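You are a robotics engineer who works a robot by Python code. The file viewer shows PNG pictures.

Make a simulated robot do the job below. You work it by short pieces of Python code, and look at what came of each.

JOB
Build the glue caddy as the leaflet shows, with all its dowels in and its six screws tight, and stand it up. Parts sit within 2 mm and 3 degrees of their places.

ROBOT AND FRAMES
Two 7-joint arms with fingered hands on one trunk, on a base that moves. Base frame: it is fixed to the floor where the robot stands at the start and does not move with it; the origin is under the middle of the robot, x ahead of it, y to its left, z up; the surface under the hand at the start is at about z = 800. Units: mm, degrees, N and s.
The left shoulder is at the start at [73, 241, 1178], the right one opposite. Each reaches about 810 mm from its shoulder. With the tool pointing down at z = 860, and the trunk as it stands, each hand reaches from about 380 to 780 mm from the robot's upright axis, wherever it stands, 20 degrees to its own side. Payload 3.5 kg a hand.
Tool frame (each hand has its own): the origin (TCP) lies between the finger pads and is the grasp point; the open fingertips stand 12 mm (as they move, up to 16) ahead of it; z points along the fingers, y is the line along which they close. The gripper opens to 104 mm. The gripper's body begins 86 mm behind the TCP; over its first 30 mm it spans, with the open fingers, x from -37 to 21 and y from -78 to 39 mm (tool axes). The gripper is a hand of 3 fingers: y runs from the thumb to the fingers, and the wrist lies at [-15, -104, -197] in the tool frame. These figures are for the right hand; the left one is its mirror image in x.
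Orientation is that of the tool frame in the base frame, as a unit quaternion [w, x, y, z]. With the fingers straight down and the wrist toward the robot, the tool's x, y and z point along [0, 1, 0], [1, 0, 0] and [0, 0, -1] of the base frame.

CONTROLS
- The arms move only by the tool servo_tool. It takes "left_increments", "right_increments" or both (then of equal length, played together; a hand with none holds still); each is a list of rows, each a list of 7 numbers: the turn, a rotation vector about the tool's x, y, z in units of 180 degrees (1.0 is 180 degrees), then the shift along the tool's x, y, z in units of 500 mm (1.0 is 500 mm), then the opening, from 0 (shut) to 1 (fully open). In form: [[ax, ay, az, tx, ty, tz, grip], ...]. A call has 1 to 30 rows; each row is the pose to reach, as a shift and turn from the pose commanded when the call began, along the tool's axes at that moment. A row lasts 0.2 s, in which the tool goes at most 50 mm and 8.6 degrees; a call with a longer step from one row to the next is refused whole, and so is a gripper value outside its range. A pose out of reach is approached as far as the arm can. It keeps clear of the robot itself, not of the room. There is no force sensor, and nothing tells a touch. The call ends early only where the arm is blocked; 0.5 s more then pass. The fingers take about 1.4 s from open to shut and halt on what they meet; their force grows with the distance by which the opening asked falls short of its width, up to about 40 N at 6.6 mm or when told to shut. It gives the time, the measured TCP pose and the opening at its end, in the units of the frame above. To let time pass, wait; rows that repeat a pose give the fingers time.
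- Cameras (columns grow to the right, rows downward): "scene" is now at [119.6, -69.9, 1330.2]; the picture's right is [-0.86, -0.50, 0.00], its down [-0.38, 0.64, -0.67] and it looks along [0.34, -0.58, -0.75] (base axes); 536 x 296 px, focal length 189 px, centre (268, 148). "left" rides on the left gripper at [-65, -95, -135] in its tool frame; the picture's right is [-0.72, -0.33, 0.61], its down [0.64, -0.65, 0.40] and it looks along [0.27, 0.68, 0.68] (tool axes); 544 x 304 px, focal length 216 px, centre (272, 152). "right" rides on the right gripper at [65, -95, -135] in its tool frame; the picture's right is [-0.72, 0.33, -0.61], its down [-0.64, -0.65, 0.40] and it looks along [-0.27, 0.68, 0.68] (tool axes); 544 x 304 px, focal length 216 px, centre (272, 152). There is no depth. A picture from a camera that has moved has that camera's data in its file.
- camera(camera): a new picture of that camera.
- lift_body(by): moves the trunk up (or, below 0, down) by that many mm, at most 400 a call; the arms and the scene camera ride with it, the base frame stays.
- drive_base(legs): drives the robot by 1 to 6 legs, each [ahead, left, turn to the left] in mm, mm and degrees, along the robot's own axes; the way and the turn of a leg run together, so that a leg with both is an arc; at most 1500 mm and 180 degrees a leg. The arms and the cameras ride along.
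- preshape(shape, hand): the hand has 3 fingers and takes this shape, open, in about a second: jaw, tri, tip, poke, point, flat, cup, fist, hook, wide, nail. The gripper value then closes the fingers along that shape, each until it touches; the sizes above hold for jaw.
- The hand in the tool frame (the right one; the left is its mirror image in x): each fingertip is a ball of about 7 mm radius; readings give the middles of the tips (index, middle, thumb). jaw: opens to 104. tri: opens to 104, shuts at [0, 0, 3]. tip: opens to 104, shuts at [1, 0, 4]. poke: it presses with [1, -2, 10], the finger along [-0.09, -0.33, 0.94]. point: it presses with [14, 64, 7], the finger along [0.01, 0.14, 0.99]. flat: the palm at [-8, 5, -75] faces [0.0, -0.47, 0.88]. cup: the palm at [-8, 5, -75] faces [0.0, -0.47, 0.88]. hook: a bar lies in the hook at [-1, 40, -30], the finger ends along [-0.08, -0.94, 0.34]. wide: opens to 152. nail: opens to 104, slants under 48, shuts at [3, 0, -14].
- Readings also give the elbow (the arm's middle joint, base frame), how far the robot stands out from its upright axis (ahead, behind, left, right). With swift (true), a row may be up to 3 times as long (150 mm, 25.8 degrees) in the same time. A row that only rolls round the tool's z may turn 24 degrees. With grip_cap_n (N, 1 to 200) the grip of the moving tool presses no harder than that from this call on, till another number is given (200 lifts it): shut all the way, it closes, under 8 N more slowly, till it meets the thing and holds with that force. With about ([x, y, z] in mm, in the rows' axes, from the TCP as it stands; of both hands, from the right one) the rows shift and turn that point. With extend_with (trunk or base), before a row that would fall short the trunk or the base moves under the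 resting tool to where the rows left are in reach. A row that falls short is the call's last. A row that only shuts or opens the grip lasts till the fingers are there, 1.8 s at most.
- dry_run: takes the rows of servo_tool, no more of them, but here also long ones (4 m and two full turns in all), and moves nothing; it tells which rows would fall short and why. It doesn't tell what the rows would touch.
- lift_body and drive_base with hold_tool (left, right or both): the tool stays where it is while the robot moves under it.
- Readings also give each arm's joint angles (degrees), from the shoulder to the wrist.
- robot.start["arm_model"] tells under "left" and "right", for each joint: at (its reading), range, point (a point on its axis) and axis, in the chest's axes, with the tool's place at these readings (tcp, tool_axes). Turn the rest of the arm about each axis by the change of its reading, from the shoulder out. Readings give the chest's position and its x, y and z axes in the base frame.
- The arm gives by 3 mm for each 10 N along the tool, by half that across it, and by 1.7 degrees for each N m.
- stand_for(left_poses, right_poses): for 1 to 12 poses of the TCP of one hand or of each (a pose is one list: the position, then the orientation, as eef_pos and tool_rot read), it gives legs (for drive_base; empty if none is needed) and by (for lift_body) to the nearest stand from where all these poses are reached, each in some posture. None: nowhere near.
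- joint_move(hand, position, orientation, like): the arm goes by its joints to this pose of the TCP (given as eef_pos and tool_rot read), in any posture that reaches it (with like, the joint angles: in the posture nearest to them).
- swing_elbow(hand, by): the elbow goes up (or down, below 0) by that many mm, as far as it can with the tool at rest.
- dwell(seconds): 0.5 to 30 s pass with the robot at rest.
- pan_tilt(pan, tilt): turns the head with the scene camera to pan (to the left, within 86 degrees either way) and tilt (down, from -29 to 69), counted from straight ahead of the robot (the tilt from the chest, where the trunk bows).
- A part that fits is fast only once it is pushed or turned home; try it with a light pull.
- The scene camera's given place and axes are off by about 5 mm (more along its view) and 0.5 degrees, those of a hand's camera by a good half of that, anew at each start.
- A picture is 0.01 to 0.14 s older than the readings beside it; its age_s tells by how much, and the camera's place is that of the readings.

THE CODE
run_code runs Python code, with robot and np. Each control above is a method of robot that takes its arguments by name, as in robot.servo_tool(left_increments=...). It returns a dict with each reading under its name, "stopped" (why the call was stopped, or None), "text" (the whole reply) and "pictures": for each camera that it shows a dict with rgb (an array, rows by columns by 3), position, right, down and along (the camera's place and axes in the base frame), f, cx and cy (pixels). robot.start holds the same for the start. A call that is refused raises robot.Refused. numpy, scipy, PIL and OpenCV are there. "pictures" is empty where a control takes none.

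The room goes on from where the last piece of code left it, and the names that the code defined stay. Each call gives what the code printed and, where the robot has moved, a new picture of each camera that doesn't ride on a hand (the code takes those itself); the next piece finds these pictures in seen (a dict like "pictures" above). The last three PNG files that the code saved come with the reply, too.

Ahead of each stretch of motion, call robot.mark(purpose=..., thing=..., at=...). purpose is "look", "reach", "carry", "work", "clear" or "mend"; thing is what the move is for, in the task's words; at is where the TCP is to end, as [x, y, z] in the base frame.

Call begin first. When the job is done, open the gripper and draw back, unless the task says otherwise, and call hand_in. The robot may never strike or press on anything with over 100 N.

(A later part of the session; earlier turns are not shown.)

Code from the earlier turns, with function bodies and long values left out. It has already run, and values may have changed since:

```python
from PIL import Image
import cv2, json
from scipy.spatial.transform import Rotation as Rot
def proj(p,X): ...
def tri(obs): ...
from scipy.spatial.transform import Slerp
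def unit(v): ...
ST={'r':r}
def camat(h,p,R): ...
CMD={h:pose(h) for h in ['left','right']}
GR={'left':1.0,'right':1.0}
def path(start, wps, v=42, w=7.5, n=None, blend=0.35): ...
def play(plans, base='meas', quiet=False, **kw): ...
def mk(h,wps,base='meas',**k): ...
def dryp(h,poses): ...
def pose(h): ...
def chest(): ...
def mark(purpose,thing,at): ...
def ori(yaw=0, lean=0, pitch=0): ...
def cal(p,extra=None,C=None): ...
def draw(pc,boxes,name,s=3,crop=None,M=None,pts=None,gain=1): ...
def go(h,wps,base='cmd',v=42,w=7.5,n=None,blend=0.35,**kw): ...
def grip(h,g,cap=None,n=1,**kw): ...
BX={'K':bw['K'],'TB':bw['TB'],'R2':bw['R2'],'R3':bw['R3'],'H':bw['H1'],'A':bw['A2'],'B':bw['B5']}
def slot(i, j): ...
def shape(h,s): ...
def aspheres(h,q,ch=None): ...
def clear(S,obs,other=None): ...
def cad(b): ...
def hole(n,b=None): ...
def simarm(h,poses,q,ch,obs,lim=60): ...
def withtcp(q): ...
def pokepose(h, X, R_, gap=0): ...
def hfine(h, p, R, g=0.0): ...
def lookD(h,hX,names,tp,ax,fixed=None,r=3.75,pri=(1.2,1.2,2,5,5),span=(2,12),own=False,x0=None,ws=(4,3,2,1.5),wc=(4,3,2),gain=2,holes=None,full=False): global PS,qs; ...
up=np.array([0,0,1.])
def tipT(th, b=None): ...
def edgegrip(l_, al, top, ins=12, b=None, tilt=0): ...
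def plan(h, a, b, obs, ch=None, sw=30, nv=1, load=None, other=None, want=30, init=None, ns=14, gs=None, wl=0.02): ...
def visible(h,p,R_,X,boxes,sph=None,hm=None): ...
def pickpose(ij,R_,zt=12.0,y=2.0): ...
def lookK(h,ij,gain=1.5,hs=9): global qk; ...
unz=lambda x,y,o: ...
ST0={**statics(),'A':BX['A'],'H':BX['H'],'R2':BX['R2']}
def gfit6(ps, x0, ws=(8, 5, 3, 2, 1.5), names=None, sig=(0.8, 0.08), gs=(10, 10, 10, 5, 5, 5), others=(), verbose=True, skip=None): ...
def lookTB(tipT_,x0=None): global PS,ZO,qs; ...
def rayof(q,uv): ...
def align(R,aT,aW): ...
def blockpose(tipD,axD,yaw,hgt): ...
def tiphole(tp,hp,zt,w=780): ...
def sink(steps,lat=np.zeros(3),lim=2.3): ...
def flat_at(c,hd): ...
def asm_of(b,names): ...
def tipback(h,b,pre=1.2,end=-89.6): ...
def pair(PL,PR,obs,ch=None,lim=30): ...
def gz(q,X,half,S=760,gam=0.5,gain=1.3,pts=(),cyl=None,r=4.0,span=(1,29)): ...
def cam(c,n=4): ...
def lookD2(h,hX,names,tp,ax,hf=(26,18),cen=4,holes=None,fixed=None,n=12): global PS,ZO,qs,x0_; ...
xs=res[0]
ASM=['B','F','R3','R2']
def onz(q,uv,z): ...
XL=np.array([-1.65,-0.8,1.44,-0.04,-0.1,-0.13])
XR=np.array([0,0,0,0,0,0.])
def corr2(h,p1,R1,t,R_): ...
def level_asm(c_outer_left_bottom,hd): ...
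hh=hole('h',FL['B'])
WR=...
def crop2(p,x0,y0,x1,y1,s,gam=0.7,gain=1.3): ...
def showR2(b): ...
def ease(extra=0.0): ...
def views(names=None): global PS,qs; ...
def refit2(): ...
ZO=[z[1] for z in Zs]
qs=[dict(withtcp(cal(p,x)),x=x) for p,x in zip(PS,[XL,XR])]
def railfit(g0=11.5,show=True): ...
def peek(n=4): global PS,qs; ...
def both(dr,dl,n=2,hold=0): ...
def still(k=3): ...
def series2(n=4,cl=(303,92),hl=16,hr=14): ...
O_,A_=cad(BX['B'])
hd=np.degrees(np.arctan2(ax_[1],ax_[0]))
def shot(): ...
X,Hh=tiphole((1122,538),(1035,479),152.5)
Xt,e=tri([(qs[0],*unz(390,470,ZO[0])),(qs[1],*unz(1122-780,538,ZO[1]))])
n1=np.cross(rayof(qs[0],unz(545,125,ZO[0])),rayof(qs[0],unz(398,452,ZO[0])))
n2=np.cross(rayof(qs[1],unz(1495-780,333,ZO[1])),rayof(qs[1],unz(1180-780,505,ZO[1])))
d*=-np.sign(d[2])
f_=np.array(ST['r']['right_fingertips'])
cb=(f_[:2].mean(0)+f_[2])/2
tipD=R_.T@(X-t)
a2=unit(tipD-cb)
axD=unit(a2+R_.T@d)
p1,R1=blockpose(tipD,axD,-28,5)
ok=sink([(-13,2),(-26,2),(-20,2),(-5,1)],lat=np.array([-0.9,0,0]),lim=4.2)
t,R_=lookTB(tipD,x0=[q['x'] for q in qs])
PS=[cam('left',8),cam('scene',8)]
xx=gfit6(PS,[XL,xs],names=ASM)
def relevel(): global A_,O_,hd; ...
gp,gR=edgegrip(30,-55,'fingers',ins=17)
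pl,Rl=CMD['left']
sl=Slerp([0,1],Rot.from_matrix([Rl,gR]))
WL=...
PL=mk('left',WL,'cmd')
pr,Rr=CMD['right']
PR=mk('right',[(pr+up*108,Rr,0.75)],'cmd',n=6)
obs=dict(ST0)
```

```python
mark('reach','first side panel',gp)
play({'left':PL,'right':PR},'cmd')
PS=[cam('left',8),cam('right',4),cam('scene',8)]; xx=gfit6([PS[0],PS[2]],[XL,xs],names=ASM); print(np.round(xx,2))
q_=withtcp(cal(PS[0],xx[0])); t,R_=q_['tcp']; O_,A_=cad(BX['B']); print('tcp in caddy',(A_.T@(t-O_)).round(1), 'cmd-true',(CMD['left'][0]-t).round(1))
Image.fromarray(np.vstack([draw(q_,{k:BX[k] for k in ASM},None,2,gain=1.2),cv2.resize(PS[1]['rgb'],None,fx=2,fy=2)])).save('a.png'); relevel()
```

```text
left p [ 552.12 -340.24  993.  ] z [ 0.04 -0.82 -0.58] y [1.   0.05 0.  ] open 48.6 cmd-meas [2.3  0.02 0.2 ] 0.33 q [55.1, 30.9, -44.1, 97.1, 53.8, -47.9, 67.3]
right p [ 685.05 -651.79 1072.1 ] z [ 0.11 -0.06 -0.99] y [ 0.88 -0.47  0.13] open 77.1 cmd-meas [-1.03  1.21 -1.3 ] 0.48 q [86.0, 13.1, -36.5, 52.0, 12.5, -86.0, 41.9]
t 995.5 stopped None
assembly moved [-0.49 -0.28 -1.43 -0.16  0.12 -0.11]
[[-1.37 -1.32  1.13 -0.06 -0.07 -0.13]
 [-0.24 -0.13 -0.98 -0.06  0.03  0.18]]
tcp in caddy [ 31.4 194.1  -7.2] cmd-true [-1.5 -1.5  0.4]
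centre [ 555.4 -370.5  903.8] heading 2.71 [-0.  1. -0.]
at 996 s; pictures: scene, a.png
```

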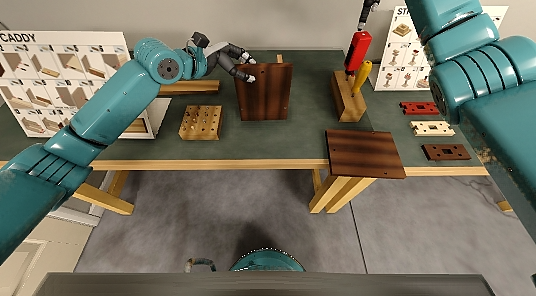

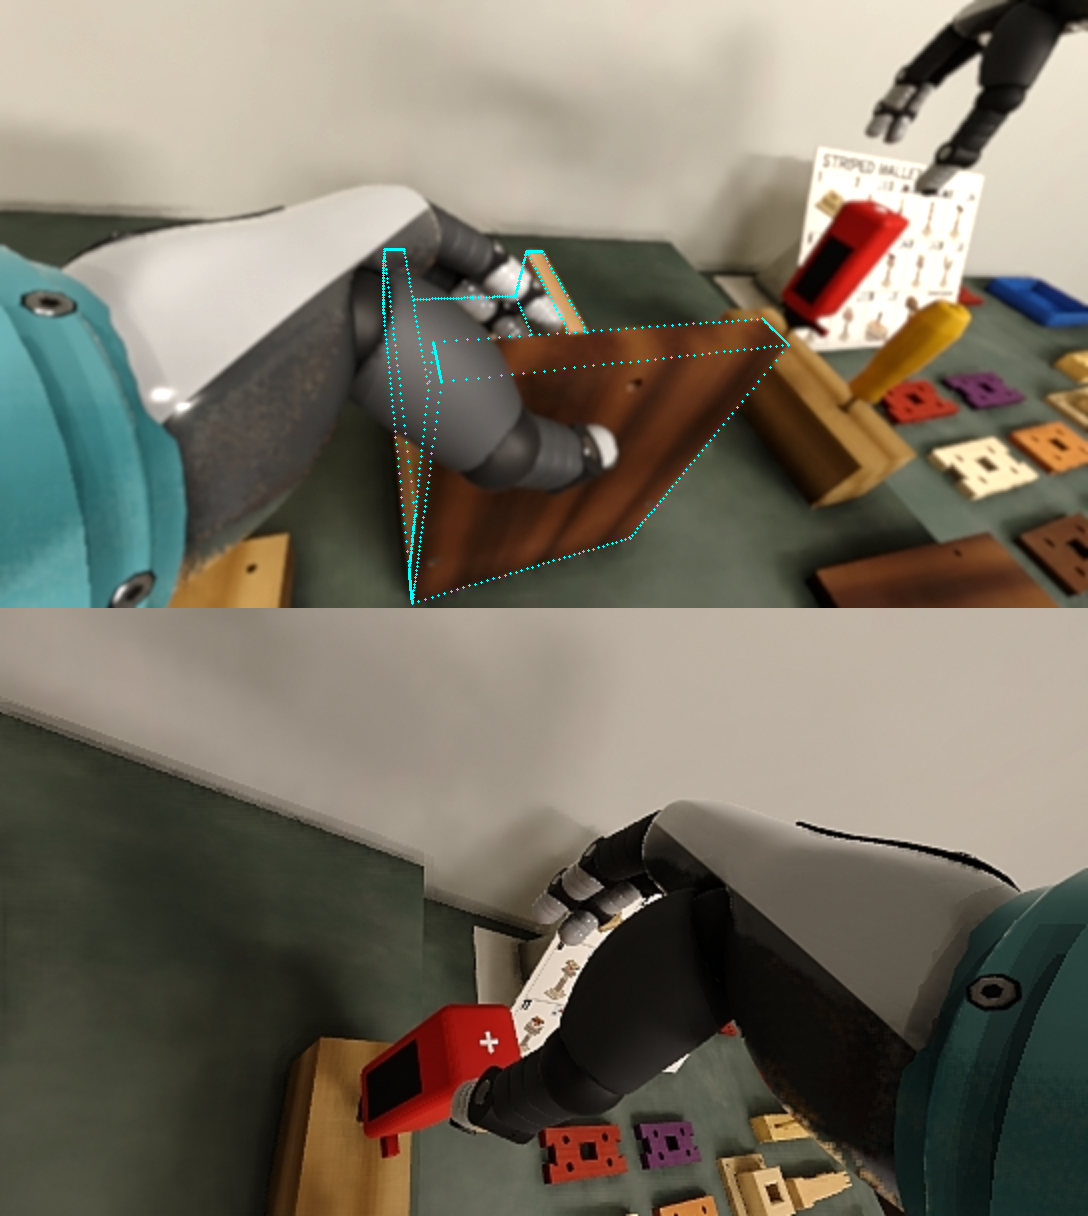

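```python
BU=BX['B']; f_=tipT(-90,BU); FL={k:(*f_(BX[k][0],BX[k][1]),BX[k][2]) for k in ASM}; hh2=hole('h',FL['B']); print(FL['B'][0],hh2)
pW,RW=WR[0]; pW=pW+(hh2-hh)*[1,0.6,0]
obsS=dict(ST0)
for th in (0,-30,-60,-90):
    f2=tipT(th,BU); obsS.update({k+str(th):(*f2(BX[k][0],BX[k][1]),BX[k][2]) for k in ASM})
a=(*CMD['right'],0.75); b=(pW,RW,0.1)
VR=plan('right',a,b,obsS,nv=1,want=40,init=[(np.array([495,-620,1065.]),Slerp([0,1],Rot.from_matrix([a[1],RW]))(0.5).as_matrix(),0.4)])
PR=path(a,VR,n=19); simarm('right',PR,np.array(ST['r']['right_joint angles']),chest(),obsS); dryp('right',PR)
grip('left',0.0,cap=35)
CMD['left']=CMD['left']; TBk=tipback('left',BU,pre=3.8); mark('carry','assembly',TBk[-1][0])
r=play({'left':TBk,'right':PR},'cmd',grip_cap_n=35); print([l for l in r['text'].split('\n') if 'reach' in l or 'short' in l])
BX.update(FL)
PS=[cam('left',8),cam('right',8),cam('scene',8)]; xx=gfit6(PS,[XL,XR,xs],names=ASM); print(np.round(xx,2))
O_,A_=cad(BX['B']); print('panel centre',BX['B'][0].round(1),A_.round(3),(A_.T@(withtcp(cal(PS[0],xx[0]))['tcp'][0]-O_)).round(1))
Image.fromarray(np.vstack([draw(cal(p,x),{k:BX[k] for k in ASM},None,2,gain=1.2) for p,x in zip(PS[:2],xx)])).save('a.png')
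```

```text
[ 441.54 -375.85  809.2 ] [ 381.61 -378.68  818.2 ]
via [([495.0, -620.0, 1070.0], 0)] viol 0.0
 n 19 err 0.0 jm 11 [ 18.  38. -47. 121. -19. -45.  46.] sw 49 elbow [  85. -794.  941.] {'table': (29, 18), 'red': (50, 0), 'A': (48, 18), 'B-60': (37, 18), 'B-90': (53, 18)}
every row is in reach
right fingertips at the last pose, as now bent (base frame): [[264.0, -624.0, 863.0], [264.0, -641.0, 866.0], [185.0, -639.0, 815.0]]
left p [ 552.59 -340.06  992.8 ] z [ 0.04 -0.81 -0.58] y [1.   0.05 0.  ] open 10.8 cmd-meas [ 1.84 -0.16  0.4 ] 0.49 q [55.1, 30.9, -44.0, 97.1, 53.6, -48.1, 67.5]
t 998.0 stopped None
tips [[-7.3, 11.1, 3.8], [10.5, 12.3, 3.3], [-0.5, -14.7, 1.6]]
left p [ 350.93 -349.02  811.3 ] z [ 0.61 -0.79 -0.01] y [ 0.01 -0.    1.  ] open 11.1 cmd-meas [ 1.35 -0.76 -0.31] 0.29 q [5.5, 8.6, -24.4, 63.2, -17.7, 75.3, 27.1]
right p [ 442.53 -506.78  840.4 ] z [ 0.56  0.06 -0.83] y [0.75 0.39 0.53] open 10.0 cmd-meas [-0.44 -0.12  1.21] 0.61 q [19.0, 38.2, -47.5, 121.2, -19.5, -45.7, 47.0]
t 1002.2 stopped None
[]
assembly moved [-7.52 -3.07  2.14 -0.05  0.55  0.52]
[[-1.21 -1.43  0.63 -0.04 -0.08 -0.11]
 [-0.    0.17  0.86 -0.06  0.05  0.  ]
 [-0.32 -0.99 -1.82  0.01  0.03  0.16]]
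panel centre [ 434.  -378.9  811.3] [[-0.06 -1.    0.01]
 [ 1.   -0.06  0.  ]
 [-0.    0.01  1.  ]] [ 35.9 186.9  -9.4]
at 1002 s; pictures: scene, a.png
```

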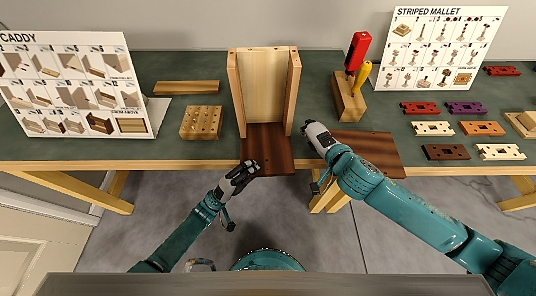

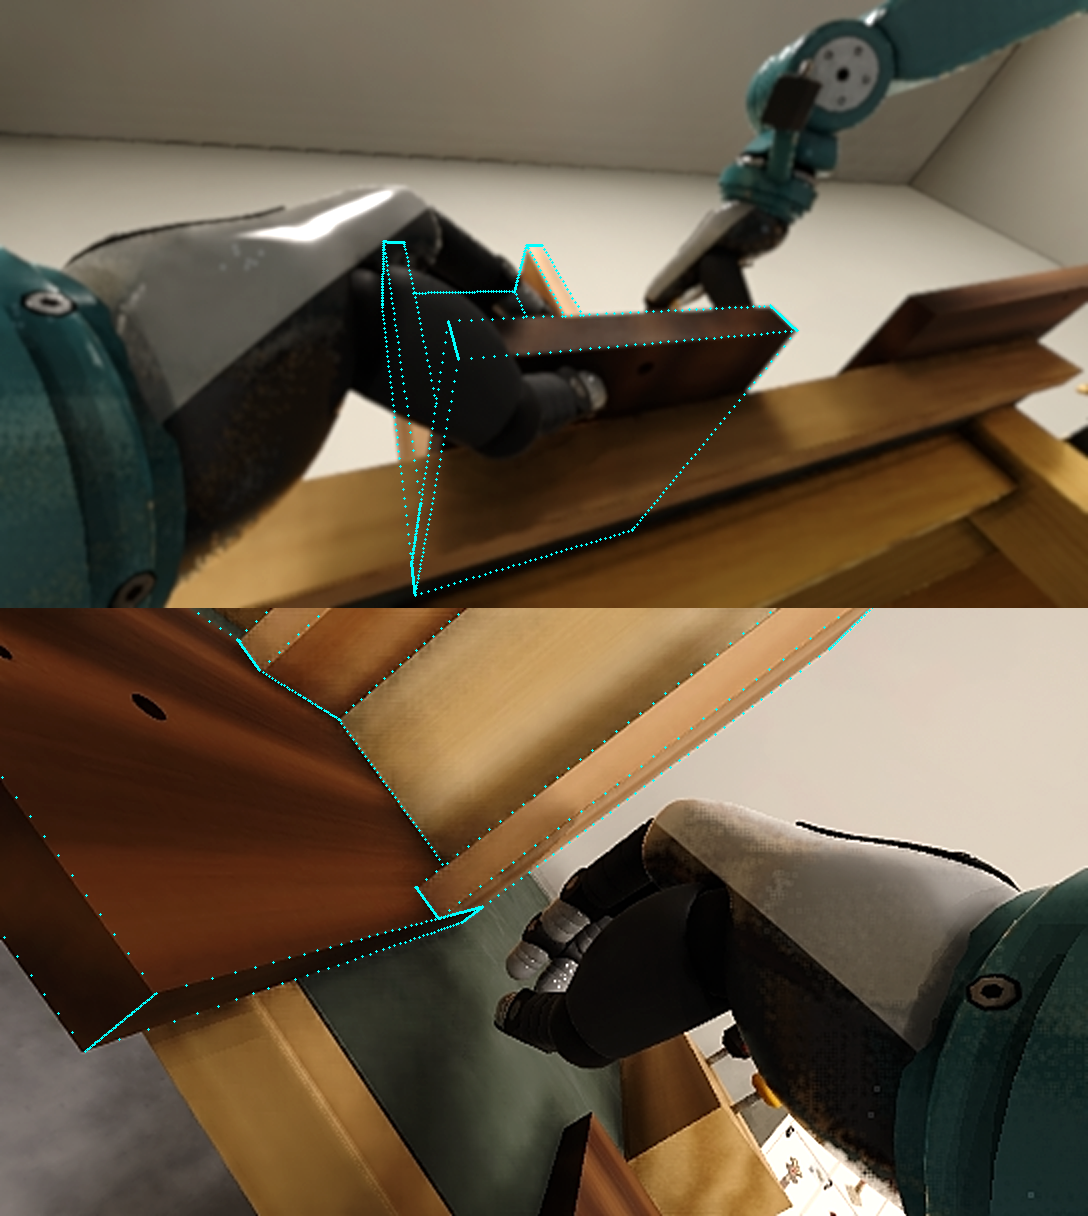

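```python
hd=np.degrees(np.arctan2(-A_[1,1],-A_[0,1])); c2=BX['B'][0][:2]+[7,0.4]; FLn=asm_of(flat_at(c2,hd),ASM); print(hd,hole('h',FLn['B']))
obs=dict(ST0); obs.update(FLn); ch=chest()
pl,Rl=CMD['left']; p1=pl+np.array([7,0.4,-1.5]); Zd=A_[:,1]*[1,1,0]
RK=ori(-45); pK=pickpose((2,1),RK,12.5); a=(p1+Zd*46,Rl,0.45); b=(pK+up*32,RK,0.3); sl=Slerp([0,1],Rot.from_matrix([Rl,RK]))
qr=np.array(ST['r']['right_joint angles']); othR=np.vstack([hfine('right',*pose('right'),0.1),aspheres('right',qr,ch)])
VL=plan('left',a,b,obs,other=othR,want=35,init=[(np.array([310,-280,860.]),sl(0.3).as_matrix(),0.4),(np.array([450,-190,925.]),sl(0.85).as_matrix(),0.3)])
PL=path((p1,Rl,0.45),[a],n=2)+path(a,VL); simarm('left',PL,np.array(ST['r']['left_joint angles']),ch,obs); print([round(min(clear(hfine('left',*x),obs).values())) for x in PL]); dryp('left',PL)
```

```text
3.23159000703653 [ 381.11 -381.9   818.2 ]
via [([278.0, -292.0, 835.0], 1), ([450.0, -190.0, 926.0], 0)] viol 0.1
 n 16 err 0.0 jm 17 [ 80.  47. -83.  85.  83. -46.  -9.] sw 86 elbow [ 242.   57. 1116.] {'table': (34, 0), 'Kp': (34, 15), 'B': (18, 0)}
[13, 16, 20, 28, 36, 40, 44, 50, 56, 63, 65, 63, 60, 45, 28, 20]
every row is in reach
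left fingertips at the last pose, as now bent (base frame): [[436.0, -378.0, 873.0], [451.0, -372.0, 874.0], [424.0, -354.0, 876.0]]
at 1002 s; pictures: scene
```

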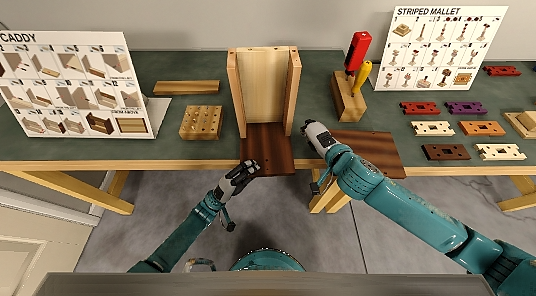

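```python
play({'left':[(pl+(p1-pl)*f,Rl,0) for f in (0.5,1)]},'cmd',quiet=True); play({'left':[(p1,Rl,0.45)]},'cmd',quiet=True)
mark('reach','dowel',pK)
r=play({'left':PL},'cmd'); print([l for l in r['text'].split('\n') if 'reach' in l or 'short' in l],r['left_elbow'])
shape('left','tri'); shape('right','poke'); GR['right']=0
BX.update(FLn); PS=[cam('right',8),cam('scene',8)]; xx2=gfit6(PS,[XR,xs],names=ASM); O_,A_=cad(BX['B']); print(BX['B'][0].round(1),A_.round(3))
EMPTY=[(0,0),(0,1),(1,0),(2,0)]; t,R_=lookK('left',(2,1))
```

```text
left p [ 537.49 -178.04  880.1 ] z [-0.  0. -1.] y [ 0.71 -0.7  -0.  ] open 32.6 cmd-meas [ 0.63 -0.01 -0.4 ] 0.27 q [87.4, 47.0, -93.1, 85.7, 88.0, -41.8, -7.7]
t 1008.8 stopped None
[] [250.3, -34.7, 1135.0]
tri 101.8 [[-8.8, 57.3, 3.3], [9.4, 58.4, 4.5], [0.2, -58.5, 2.7]]
poke 0.1 [[1.6, 7.1, 5.2], [-8.8, -4.1, -44.5], [10.0, 2.3, -38.9]]
assembly moved [-1.23 -0.97  0.66  0.03 -0.23  0.12]
[ 439.8 -379.5  809.9] [[-0.06 -1.   -0.  ]
 [ 1.   -0.06 -0.  ]
 [ 0.   -0.    1.  ]]
left [-1.41 -1.77  2.64 -0.3  -0.21 -0.35] [(79, 0.23), (8, 0.13), 0]
slot in tool [-0.63 -0.9  45.16] cmd-true [-2.56  1.62 -0.67] [[-8.8, 57.3, 3.3], [9.4, 58.4, 4.5], [-0.6, -59.4, 2.0]]
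at 1011 s; pictures: scene, a.png, b.png
```

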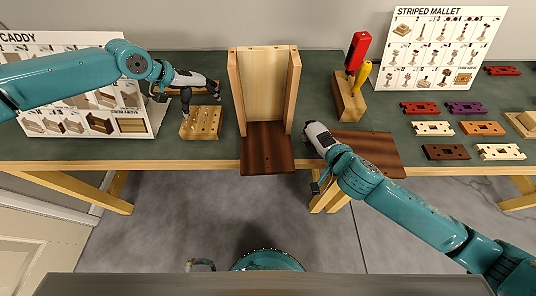

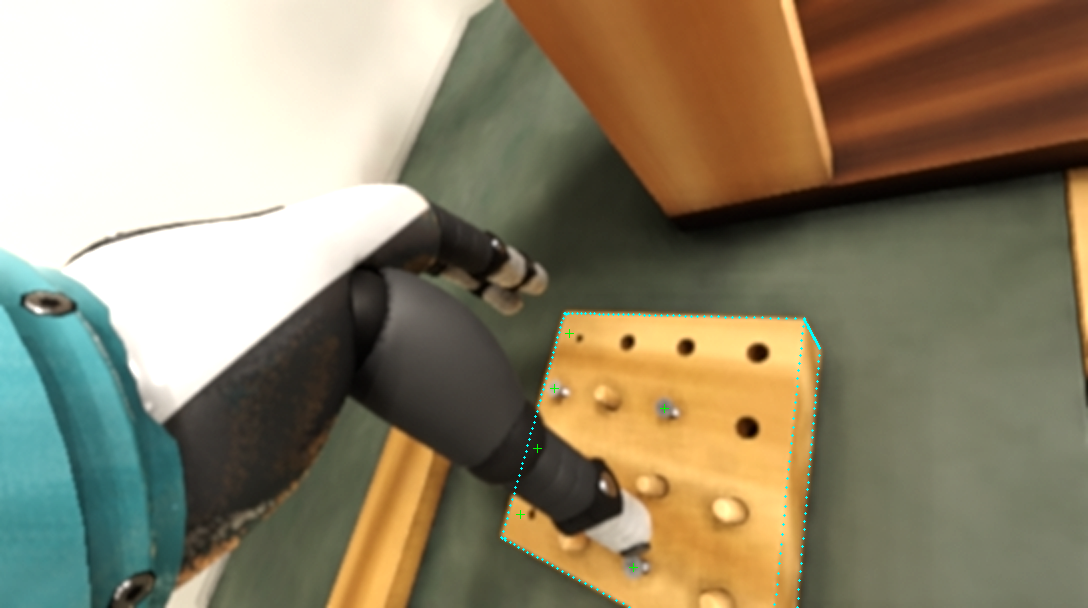

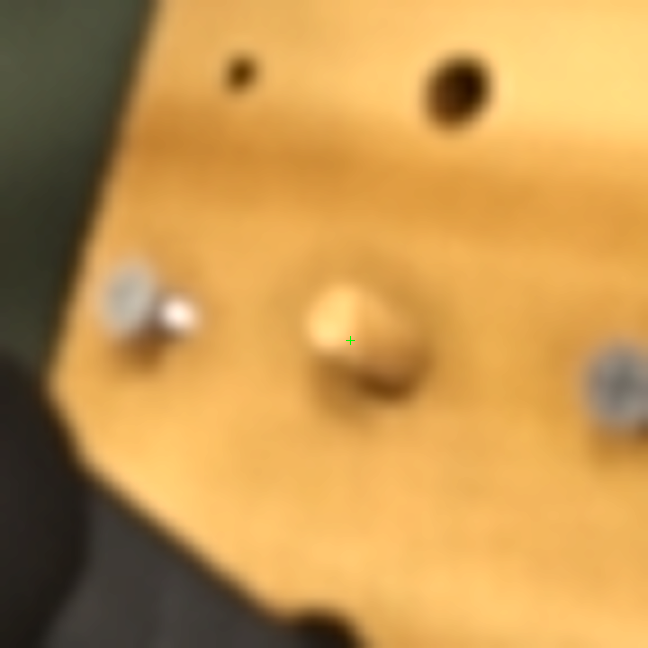

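```python
pl,Rl=CMD['left']; dT=R_.T@(slot(2,1)-t)-[0,2,12.5]; pe=pl+R_@dT; ph=pe+up*21
P_=[(pl+(ph-pl)*(k+1)/6,Rl,0.16) for k in range(6)]+[(pe+up*d,Rl,0.16) for d in (13,5,0)]
play({'left':P_},'cmd'); t,R_=lookK('left',(2,1))
```

```text
left p [ 533.43 -175.67  847.4 ] z [-0.  0. -1.] y [ 0.71 -0.7  -0.  ] open 14.8 cmd-meas [ 2.13 -0.79 -0.36] 0.18 q [83.4, 46.2, -93.2, 83.4, 87.0, -38.4, -9.6]
t 1013.6 stopped None
left [-2.24 -1.62  3.81 -0.36 -0.25 -0.44] [(88, 0.22), (8, 0.18), 0]
slot in tool [-1.37  1.86 12.44] cmd-true [-3.6   0.75 -0.6 ] [[-8.4, 13.6, 2.9], [9.3, 14.2, 1.7], [0.2, -11.6, 0.7]]
at 1014 s; pictures: scene, a.png, b.png
```

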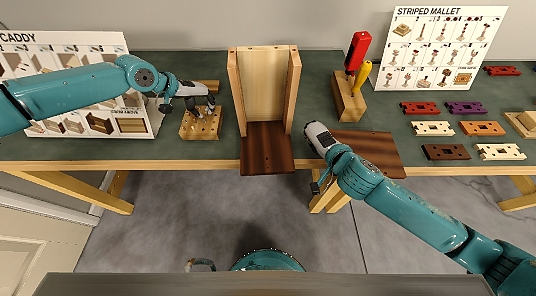

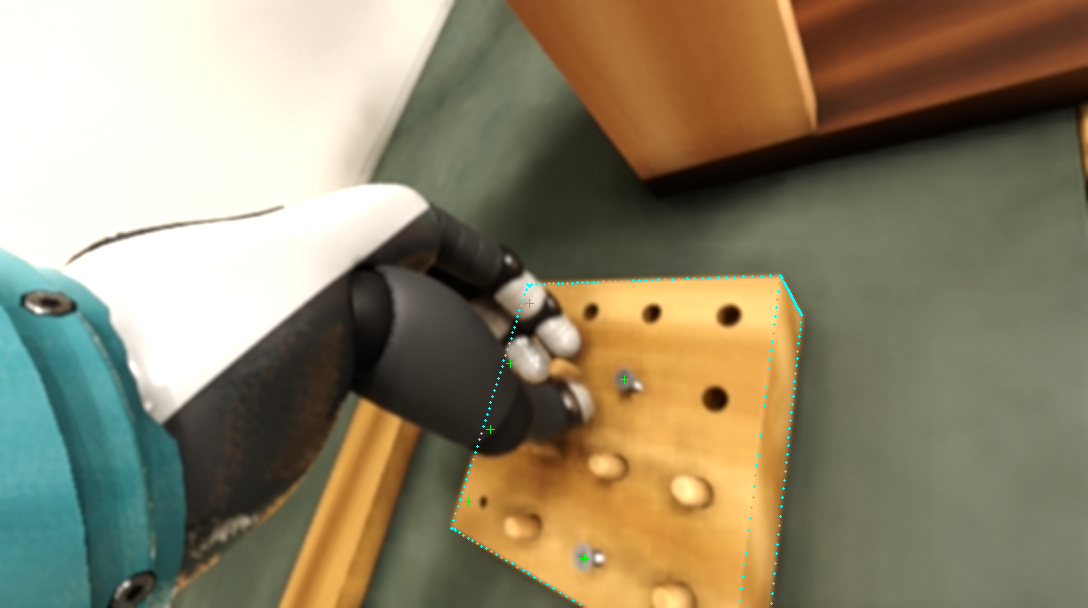

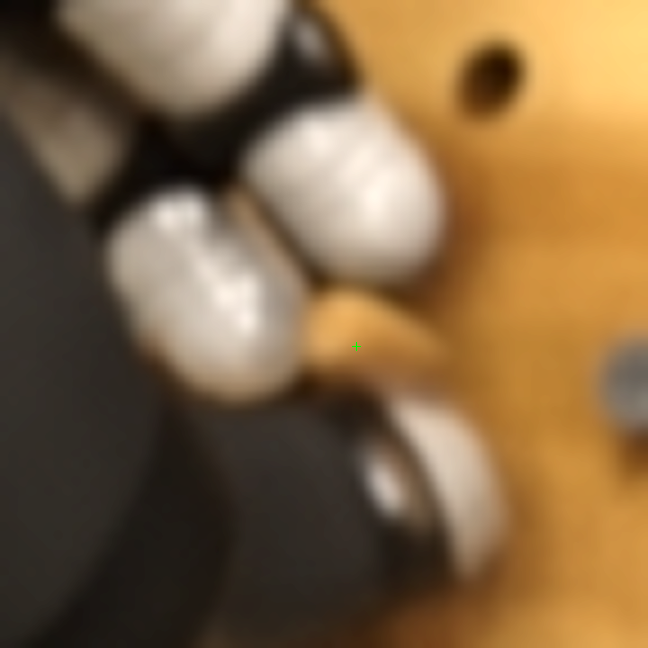

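```python
pl,Rl=CMD['left']; pl=pl+R_@[-1.6,0,0]; play({'left':[(pl,Rl,0.16)]},'cmd',quiet=True); grip('left',0.0,cap=5)
mark('carry','dowel',hole('h')+up*20)
play({'left':[(pl+up*d,Rl,0) for d in (5,13,21,29,36)]},'cmd'); print(ST['r']['left_fingertips'])
p=cam('left',6); Image.fromarray(crop2(p,215,135,375,275,6)).save('a.png')
```

```text
left p [ 533.85 -175.93  848.  ] z [-0.  0. -1.] y [ 0.71 -0.7  -0.  ] open 0.1 cmd-meas [ 0.59 -1.67 -0.96] 0.27 q [83.5, 46.3, -93.3, 83.9, 86.5, -38.5, -8.8]
t 1016.2 stopped None
tips [[-9.5, 4.6, 4.1], [8.4, 6.2, 3.5], [0.5, -7.9, 2.5]]
left p [ 533.18 -176.95  883.1 ] z [-0.  0. -1.] y [ 0.71 -0.7  -0.  ] open 0.1 cmd-meas [ 1.26 -0.65 -0.06] 0.27 q [87.9, 47.8, -93.6, 86.8, 88.0, -41.7, -7.3]
t 1018.2 stopped None
[[-9.3, 3.7, 4.6], [9.1, 2.2, 3.2], [0.1, -5.2, 2.7]]
at 1018 s; pictures: scene, a.png
```

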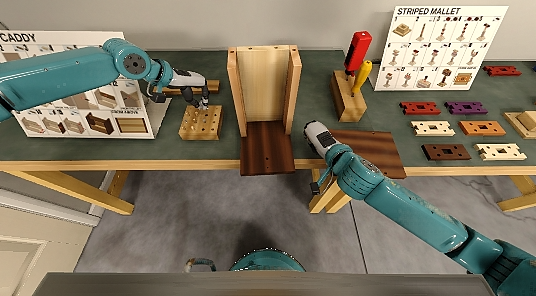

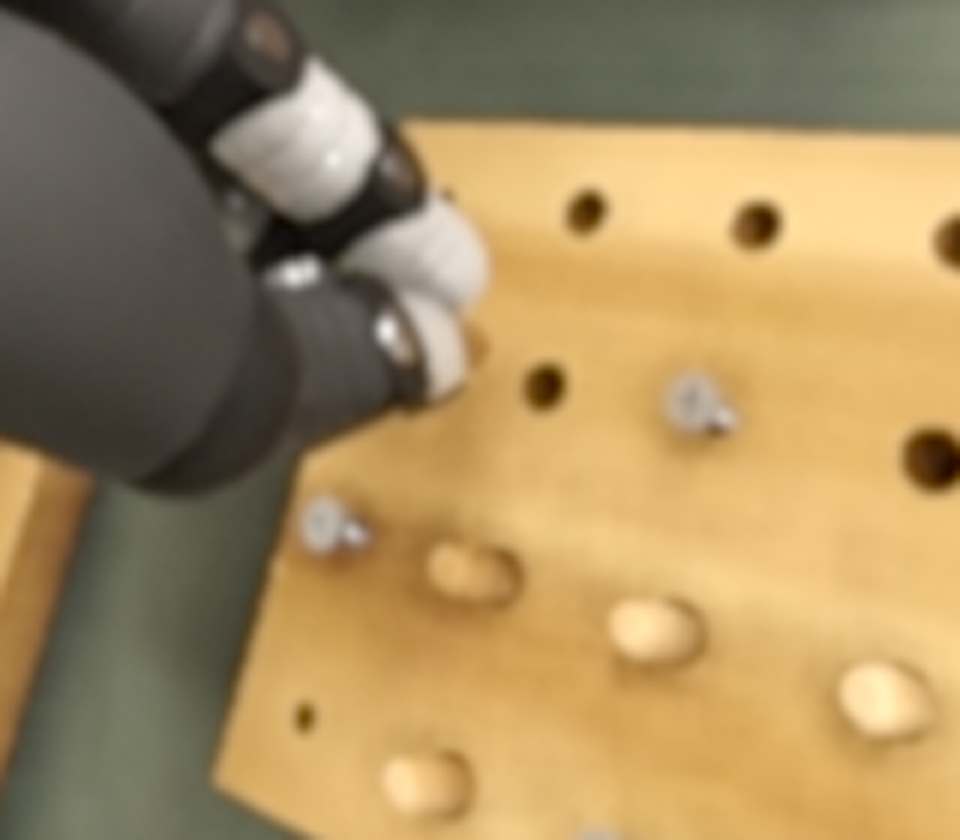

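```python
PS=[cam('left',10),cam('right',10),cam('scene',10)]; qL=withtcp(cal(PS[0],XL)); t,R_=qL['tcp']
print(proj(qL,t+R_@[0,2,27]),proj(qL,t+R_@[0,6,27]),proj(qL,t+R_@[0,2,15]), ST['r']['left_fingertips'])
qS=cal(PS[2],xs); print(proj(qS,t+R_@[0,2,27]),proj(cal(PS[1],XR),t+R_@[0,2,27]))
Image.fromarray(np.hstack([gz(qL,t+R_@[0,2,20],22,S=780,gam=0.8,gain=1.1,pts=[t+R_@[0,2,27]])[0],gz(qS,t+R_@[0,2,15],14,S=780,gam=0.8,gain=1.1,pts=[t+R_@[0,2,27]])[0]])).save('a.png')
```

```text
[294.28 193.55] [292.53 190.11] [286.76 189.79] [[-9.3, 3.7, 4.6], [9.1, 2.2, 3.2], [0.1, -5.2, 2.7]]
[203.98 110.66] [142.82 -36.95]
at 1018 s; pictures: a.png
```

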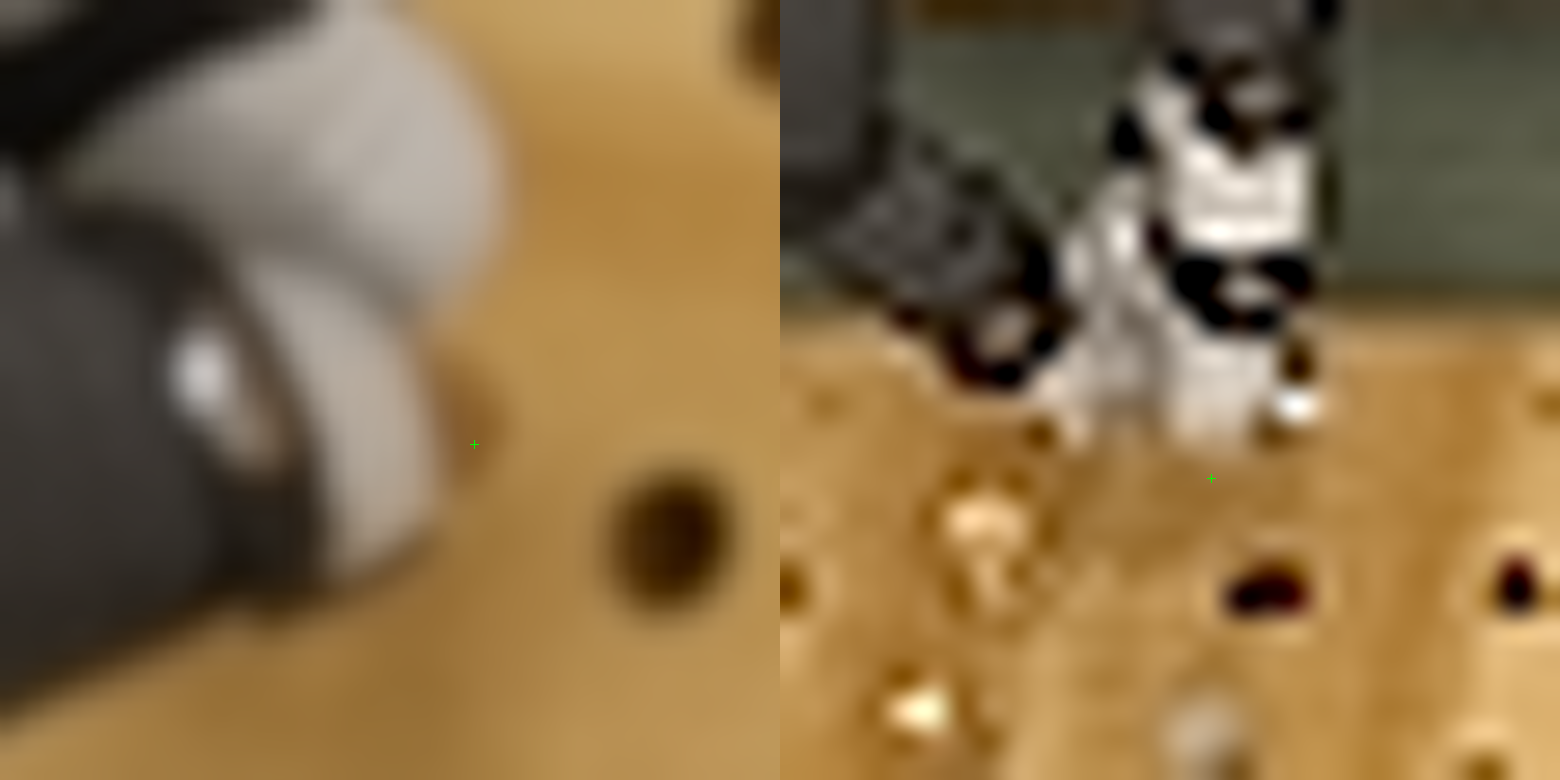

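```python
hX=hole('h'); RI=ori(-68); tp=np.array([0,4,27.]); pI=hX+up*7-RI@tp; print(hX)
obs=dict(ST0); obs.update({k:BX[k] for k in ASM}); pl,Rl=CMD['left']; sl=Slerp([0,1],Rot.from_matrix([Rl,RI]))
PL=mk('left',[(np.array([440,-205,888.]),sl(0.4).as_matrix()),(np.array([378,-300,872.]),sl(0.9).as_matrix()),(pI+up*6,RI),(pI,RI)],'cmd',v=36)
simarm('left',PL,np.array(ST['r']['left_joint angles']),ch,obs); print([round(min(clear(hfine('left',*x),obs).values())) for x in PL]); pair(PL,[(*CMD['right'],0)],obs); dryp('left',PL)
```

```text
[ 379.86 -383.    818.62]
 n 10 err 0.0 jm 27 [ 82.  31. -97. 110.  60. -45.  19.] sw 88 elbow [ 285.  -11. 1103.] {'table': (56, 9), 'Kp': (39, 0), 'B': (38, 9), 'R2': (50, 5)}
[24, 26, 27, 34, 24, 30, 42, 36, 31, 23]
apart [275, 256, 238, 215, 187, 160, 133, 103, 71, 62] ikerr 0.0 jm 34 23 {('L', 'Kp'): (24, 0), ('L', 'B'): (23, 9), ('L', 'R2'): (24, 4), ('R', 'table'): (28, 0)}
every row is in reach
left fingertips at the last pose, as now bent (base frame): [[204.0, -496.0, 848.0], [222.0, -494.0, 849.0], [213.0, -487.0, 850.0]]
at 1018 s; pictures: scene
```

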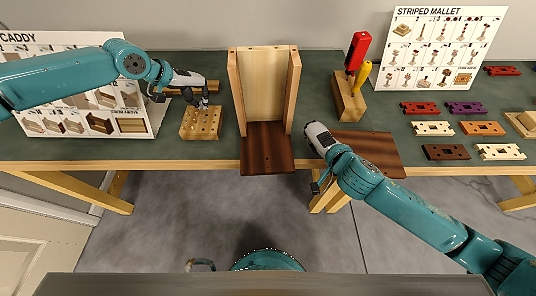

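```python
r=play({'left':PL},'cmd'); print([l for l in r['text'].split('\n') if 'reach' in l or 'short' in l],r['left_fingertips'])
FX={k:BX[k] for k in ASM}; x0_=[XL,XR]
t,R_=lookD2('left',hX,['h','sh'],tp,np.array([0,0,1.]),hf=(26,30),cen=12)
```

```text
left p [ 377.82 -378.38  850.7 ] z [ 0.  0. -1.] y [ 0.38 -0.93 -0.  ] open 0.1 cmd-meas [ 0.54 -0.91  1.92] 0.17 q [82.0, 31.3, -97.0, 110.2, 59.8, -45.1, 19.1]
t 1020.8 stopped None
[] [[-9.3, 3.7, 4.6], [9.1, 2.2, 3.2], [0.1, -5.2, 2.7]]
no slip: tip-hole [-0.94 -0.97  6.99] cmd-true [0.96 0.99 0.01] cmd-meas [ 0.54 -0.91  1.92] [[-9.3, 3.7, 4.6], [9.1, 2.2, 3.2], [0.1, -5.2, 2.7]]
at 1021 s; pictures: scene, a.png
```

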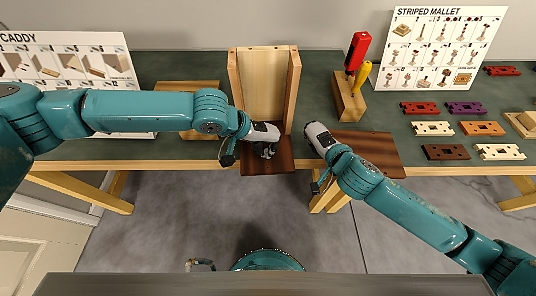

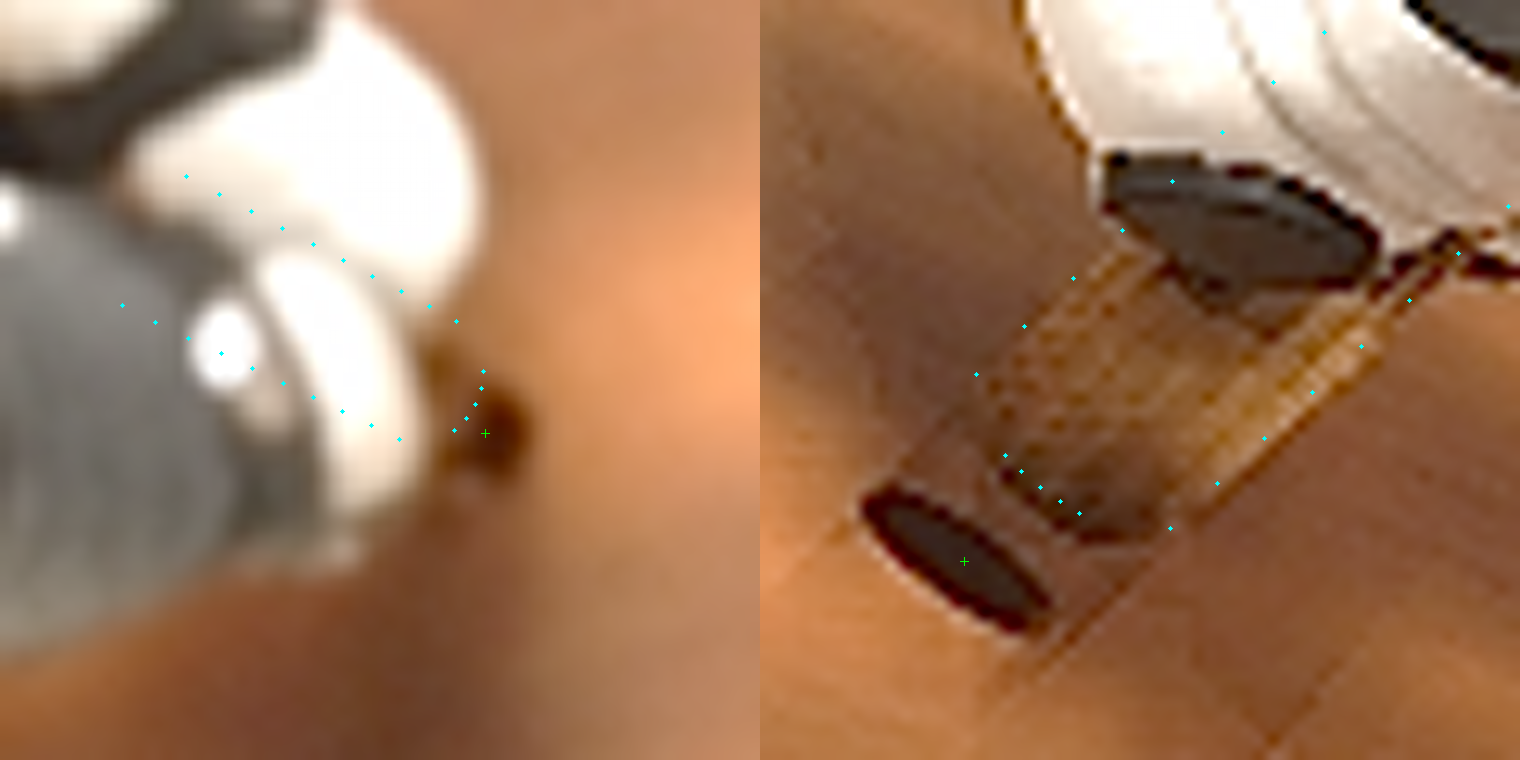

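```python
t,R_,tq,aq=lookD('left',hX,['h','sh'],tp,np.array([0,0,1.]),x0=x0_,span=(2,11))
for q,z,uv in ((qs[0],ZO[0],(487,437)),(qs[1],ZO[1],(957-760,560))): print('hole seen',(onz(q,unz(*uv,z),hX[2])-hX).round(2))
```

```text
left [-0.87 -1.7   0.21 -0.03 -0.03 -0.1 ] [(148, 0.18), (2, 0.13), 0]
right [-0.06  0.34  0.01 -0.06  0.01  0.06] [(262, 0.18), (4, 0.07), 0]
tip [-0.47  4.23 27.89] ax [-0.   -0.05  1.  ] world ax [-0.02  0.05 -1.  ] tip-hole [-1.31 -1.36  6.12] cmd-true [ 0.98  0.99 -0.01]
hole seen [-0.11  0.3   0.  ]
hole seen [-0.38 -0.15  0.  ]
at 1021 s; pictures: b.png
```

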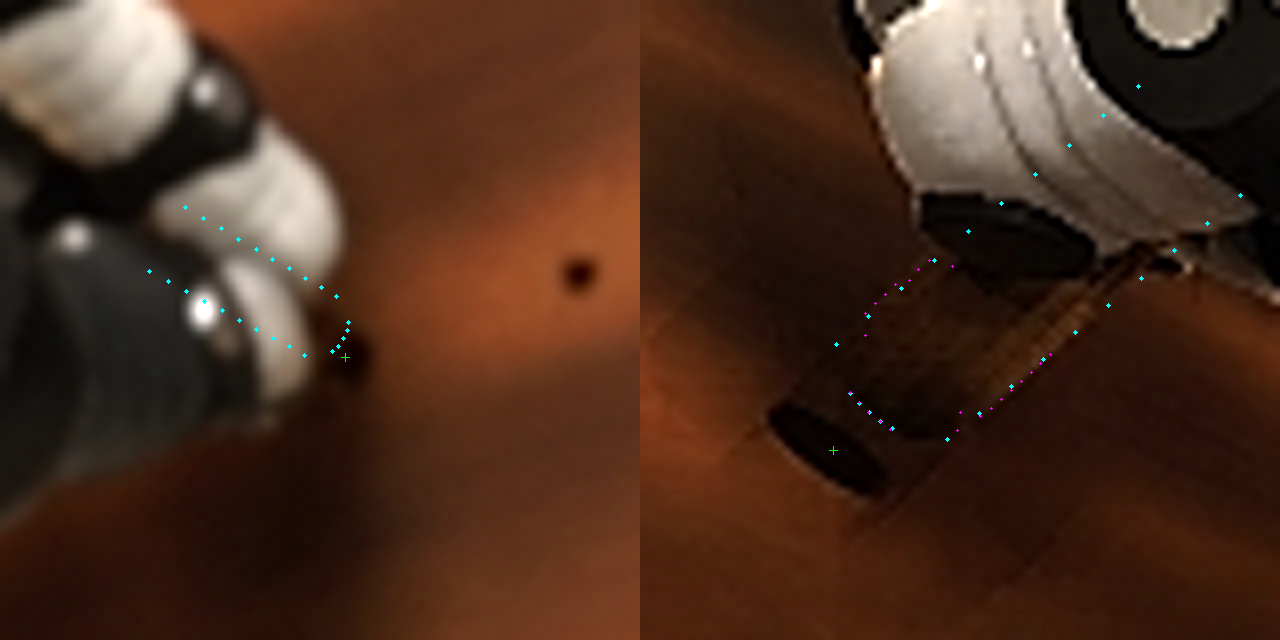

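```python
tp=np.array([-0.25,4.2,27.8]); aq=unit(np.array([0,-0.04,1.])); R1=align(R_,aq,-up); p1=hX+np.array([-0.2,0,2.0])-R1@tp
go('left',[corr2('left',p1,R1,t,R_)],n=2); t,R_=lookD2('left',hX,['h','sh'],tp,aq,hf=(22,26),cen=8)
```

```text
left p [ 378.28 -376.27  847.8 ] z [ 0.01 -0.03 -1.  ] y [ 0.38 -0.93  0.03] open 0.1 cmd-meas [ 0.59 -0.73  0.42] 0.51 q [80.7, 32.9, -96.9, 110.7, 58.2, -42.6, 18.7]
t 1021.5 stopped None
no slip: tip-hole [0.98 0.8  2.  ] cmd-true [-0.16  0.32 -0.03] cmd-meas [ 0.59 -0.73  0.42] [[-9.3, 3.7, 4.6], [9.1, 2.2, 3.2], [0.1, -5.2, 2.7]]
at 1022 s; pictures: scene, a.png
```

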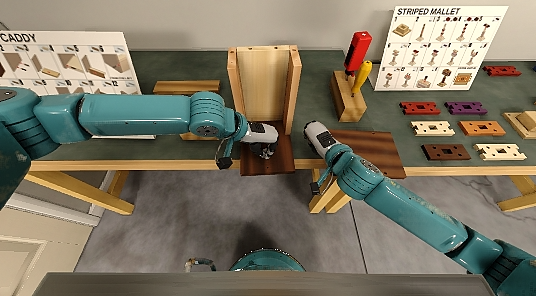

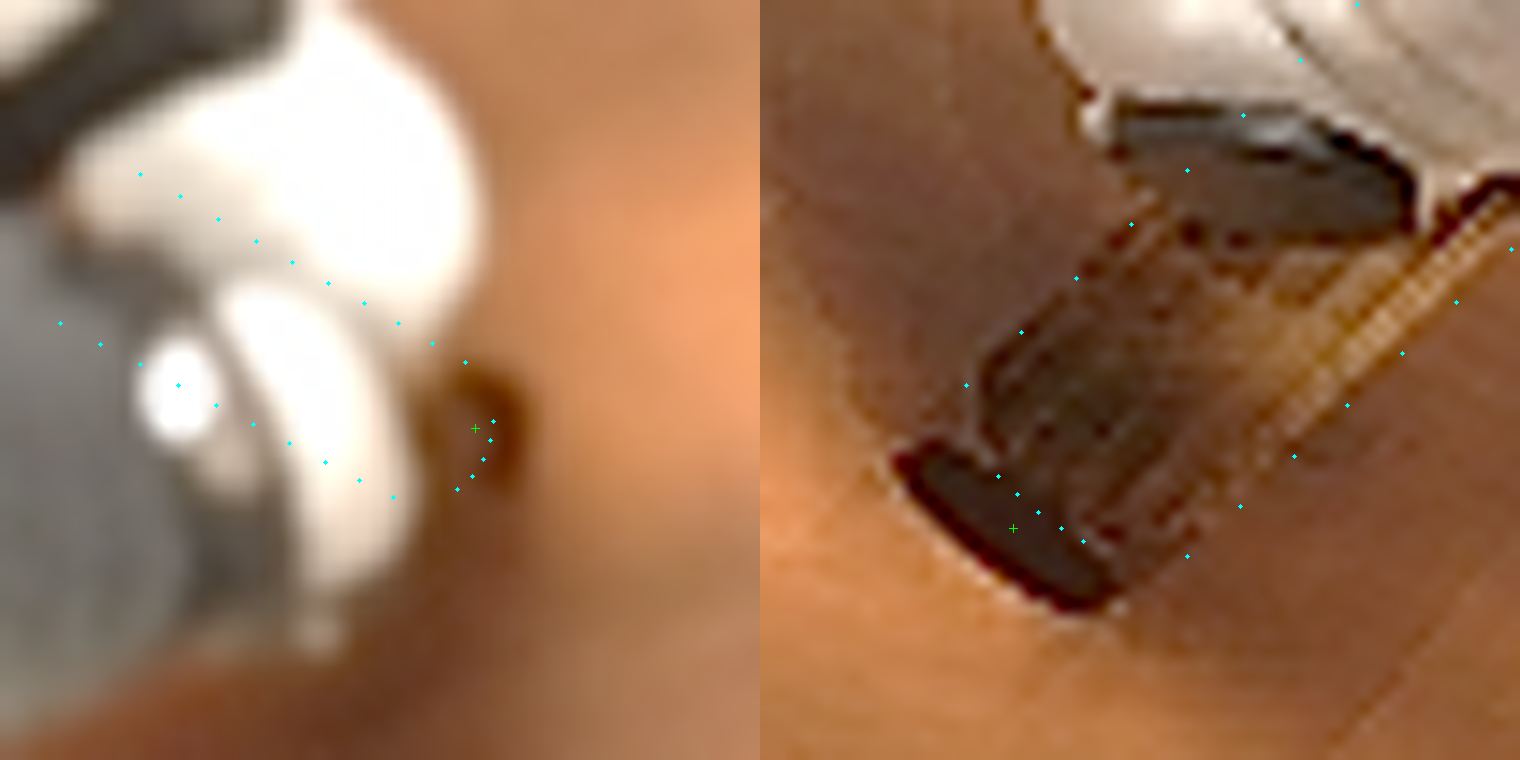

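```python
pl,Rl=CMD['left']; c_=np.array([-0.8,-0.65,0]); mark('work','dowel',pl-up*12)
play({'left':[(pl+c_-up*d,Rl,0) for d in (0.5,2.5,5,8,11)]},'cmd'); t,R_=lookD2('left',hX,['sh'],tp,aq,hf=(22,30),cen=8)
```

```text
left p [ 377.23 -377.44  839.8 ] z [ 0.01 -0.03 -1.  ] y [ 0.38 -0.93  0.04] open 0.1 cmd-meas [ 0.84 -0.21 -2.58] 0.29 q [79.5, 32.5, -97.1, 109.8, 56.9, -42.0, 18.7]
t 1022.8 stopped None
no slip: tip-hole [ 0.31 -0.8  -5.64] cmd-true [-0.22  1.2  -3.37] cmd-meas [ 0.84 -0.21 -2.58] [[-8.7, 2.2, 4.4], [8.8, 0.4, 2.5], [-0.3, -3.3, 2.1]]
at 1023 s; pictures: scene, a.png
```

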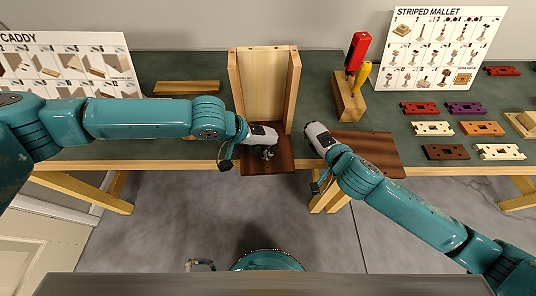

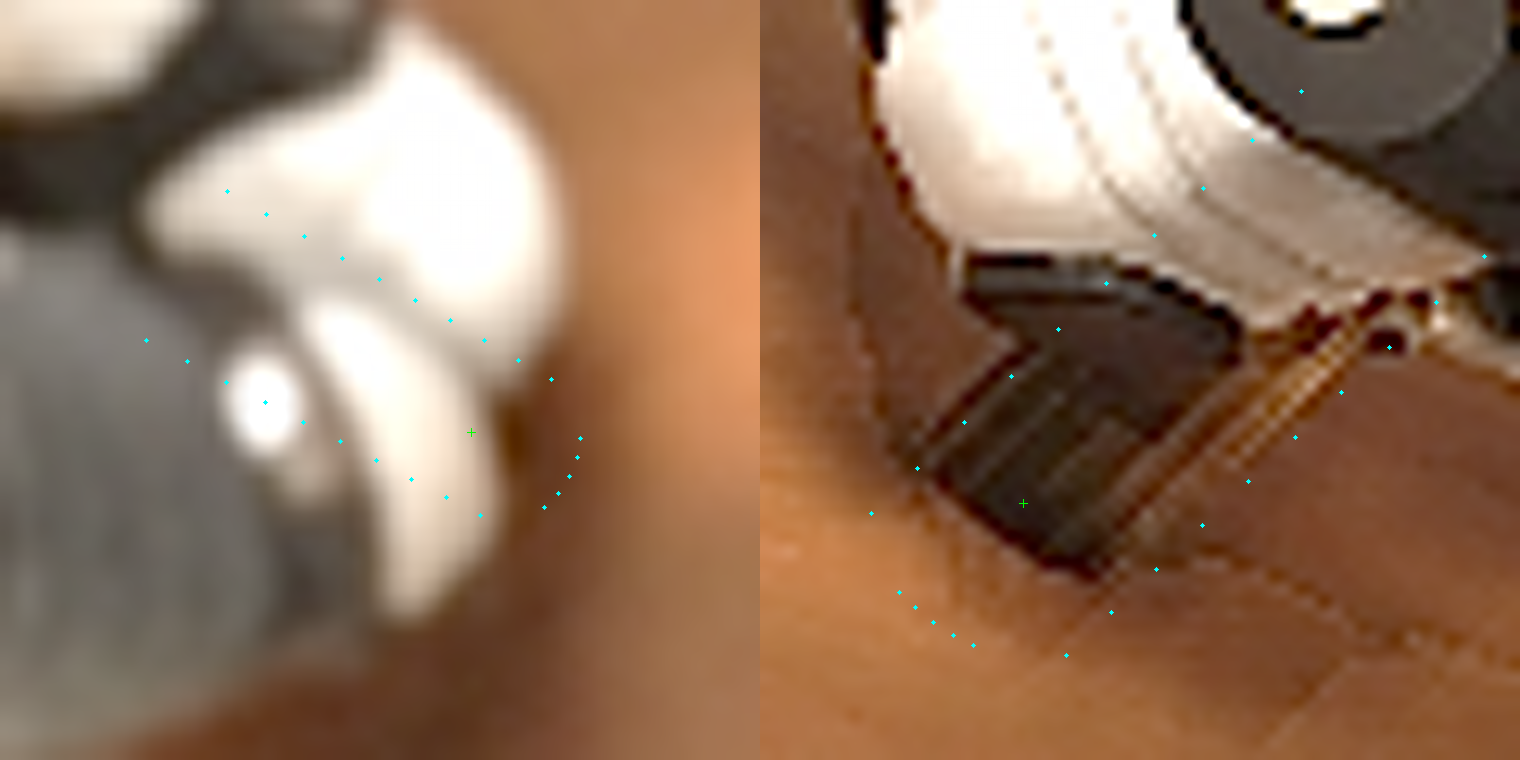

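```python
pl,Rl=CMD['left']; mark('clear','dowel',pl+up*40)
play({'left':[(pl+up*2.5,Rl,0)]},'cmd',quiet=True); play({'left':[(pl+up*2.5,Rl,0.25)]},'cmd',quiet=True)
RW2=ori(-55,0,10); pW2=np.array([425,-262,905.])
print(visible('left',pW2,RW2,np.array([hX+up*20,hX+up*35]),[BX[k] for k in ASM])[0],proj(camat('left',pW2,RW2),hX+up*20))
PL=mk('left',[(pl+up*32,Rl,0.25),(np.array([385,-310,890.]),Slerp([0,1],Rot.from_matrix([Rl,RW2]))(0.5).as_matrix(),0.3),(pW2,RW2,0.35)],'cmd')
RPk=ori(35); top=hX+up*25.5; pP=pokepose('right',top,RPk,9); pr,Rr=CMD['right']; sl=Slerp([0,1],Rot.from_matrix([Rr,RPk]))
PR=mk('right',[(np.array([415,-490,875.]),sl(0.4).as_matrix()),(np.array([383,-415,872.]),sl(0.95).as_matrix()),(pP,RPk)],'cmd')
PR=[(pr,Rr,0)]*2+PR; pair(PL,PR,obs); dryp('right',PR); print([round(min(clear(hfine('left',*x),obs).values())) for x in PL])
```

```text
[ True  True] [372.33 112.71]
apart [62, 90, 120, 143, 143, 117, 92, 63, 50] ikerr 0.0 jm 26 26 {('L', 'R2'): (5, 8), ('R', 'table'): (28, 0)}
every row is in reach
right fingertips at the last pose, as now bent (base frame): [[213.0, -495.0, 862.0], [211.0, -508.0, 912.0], [209.0, -493.0, 906.0]]
[33, 49, 38, 9, 5]
at 1024 s; pictures: scene
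```

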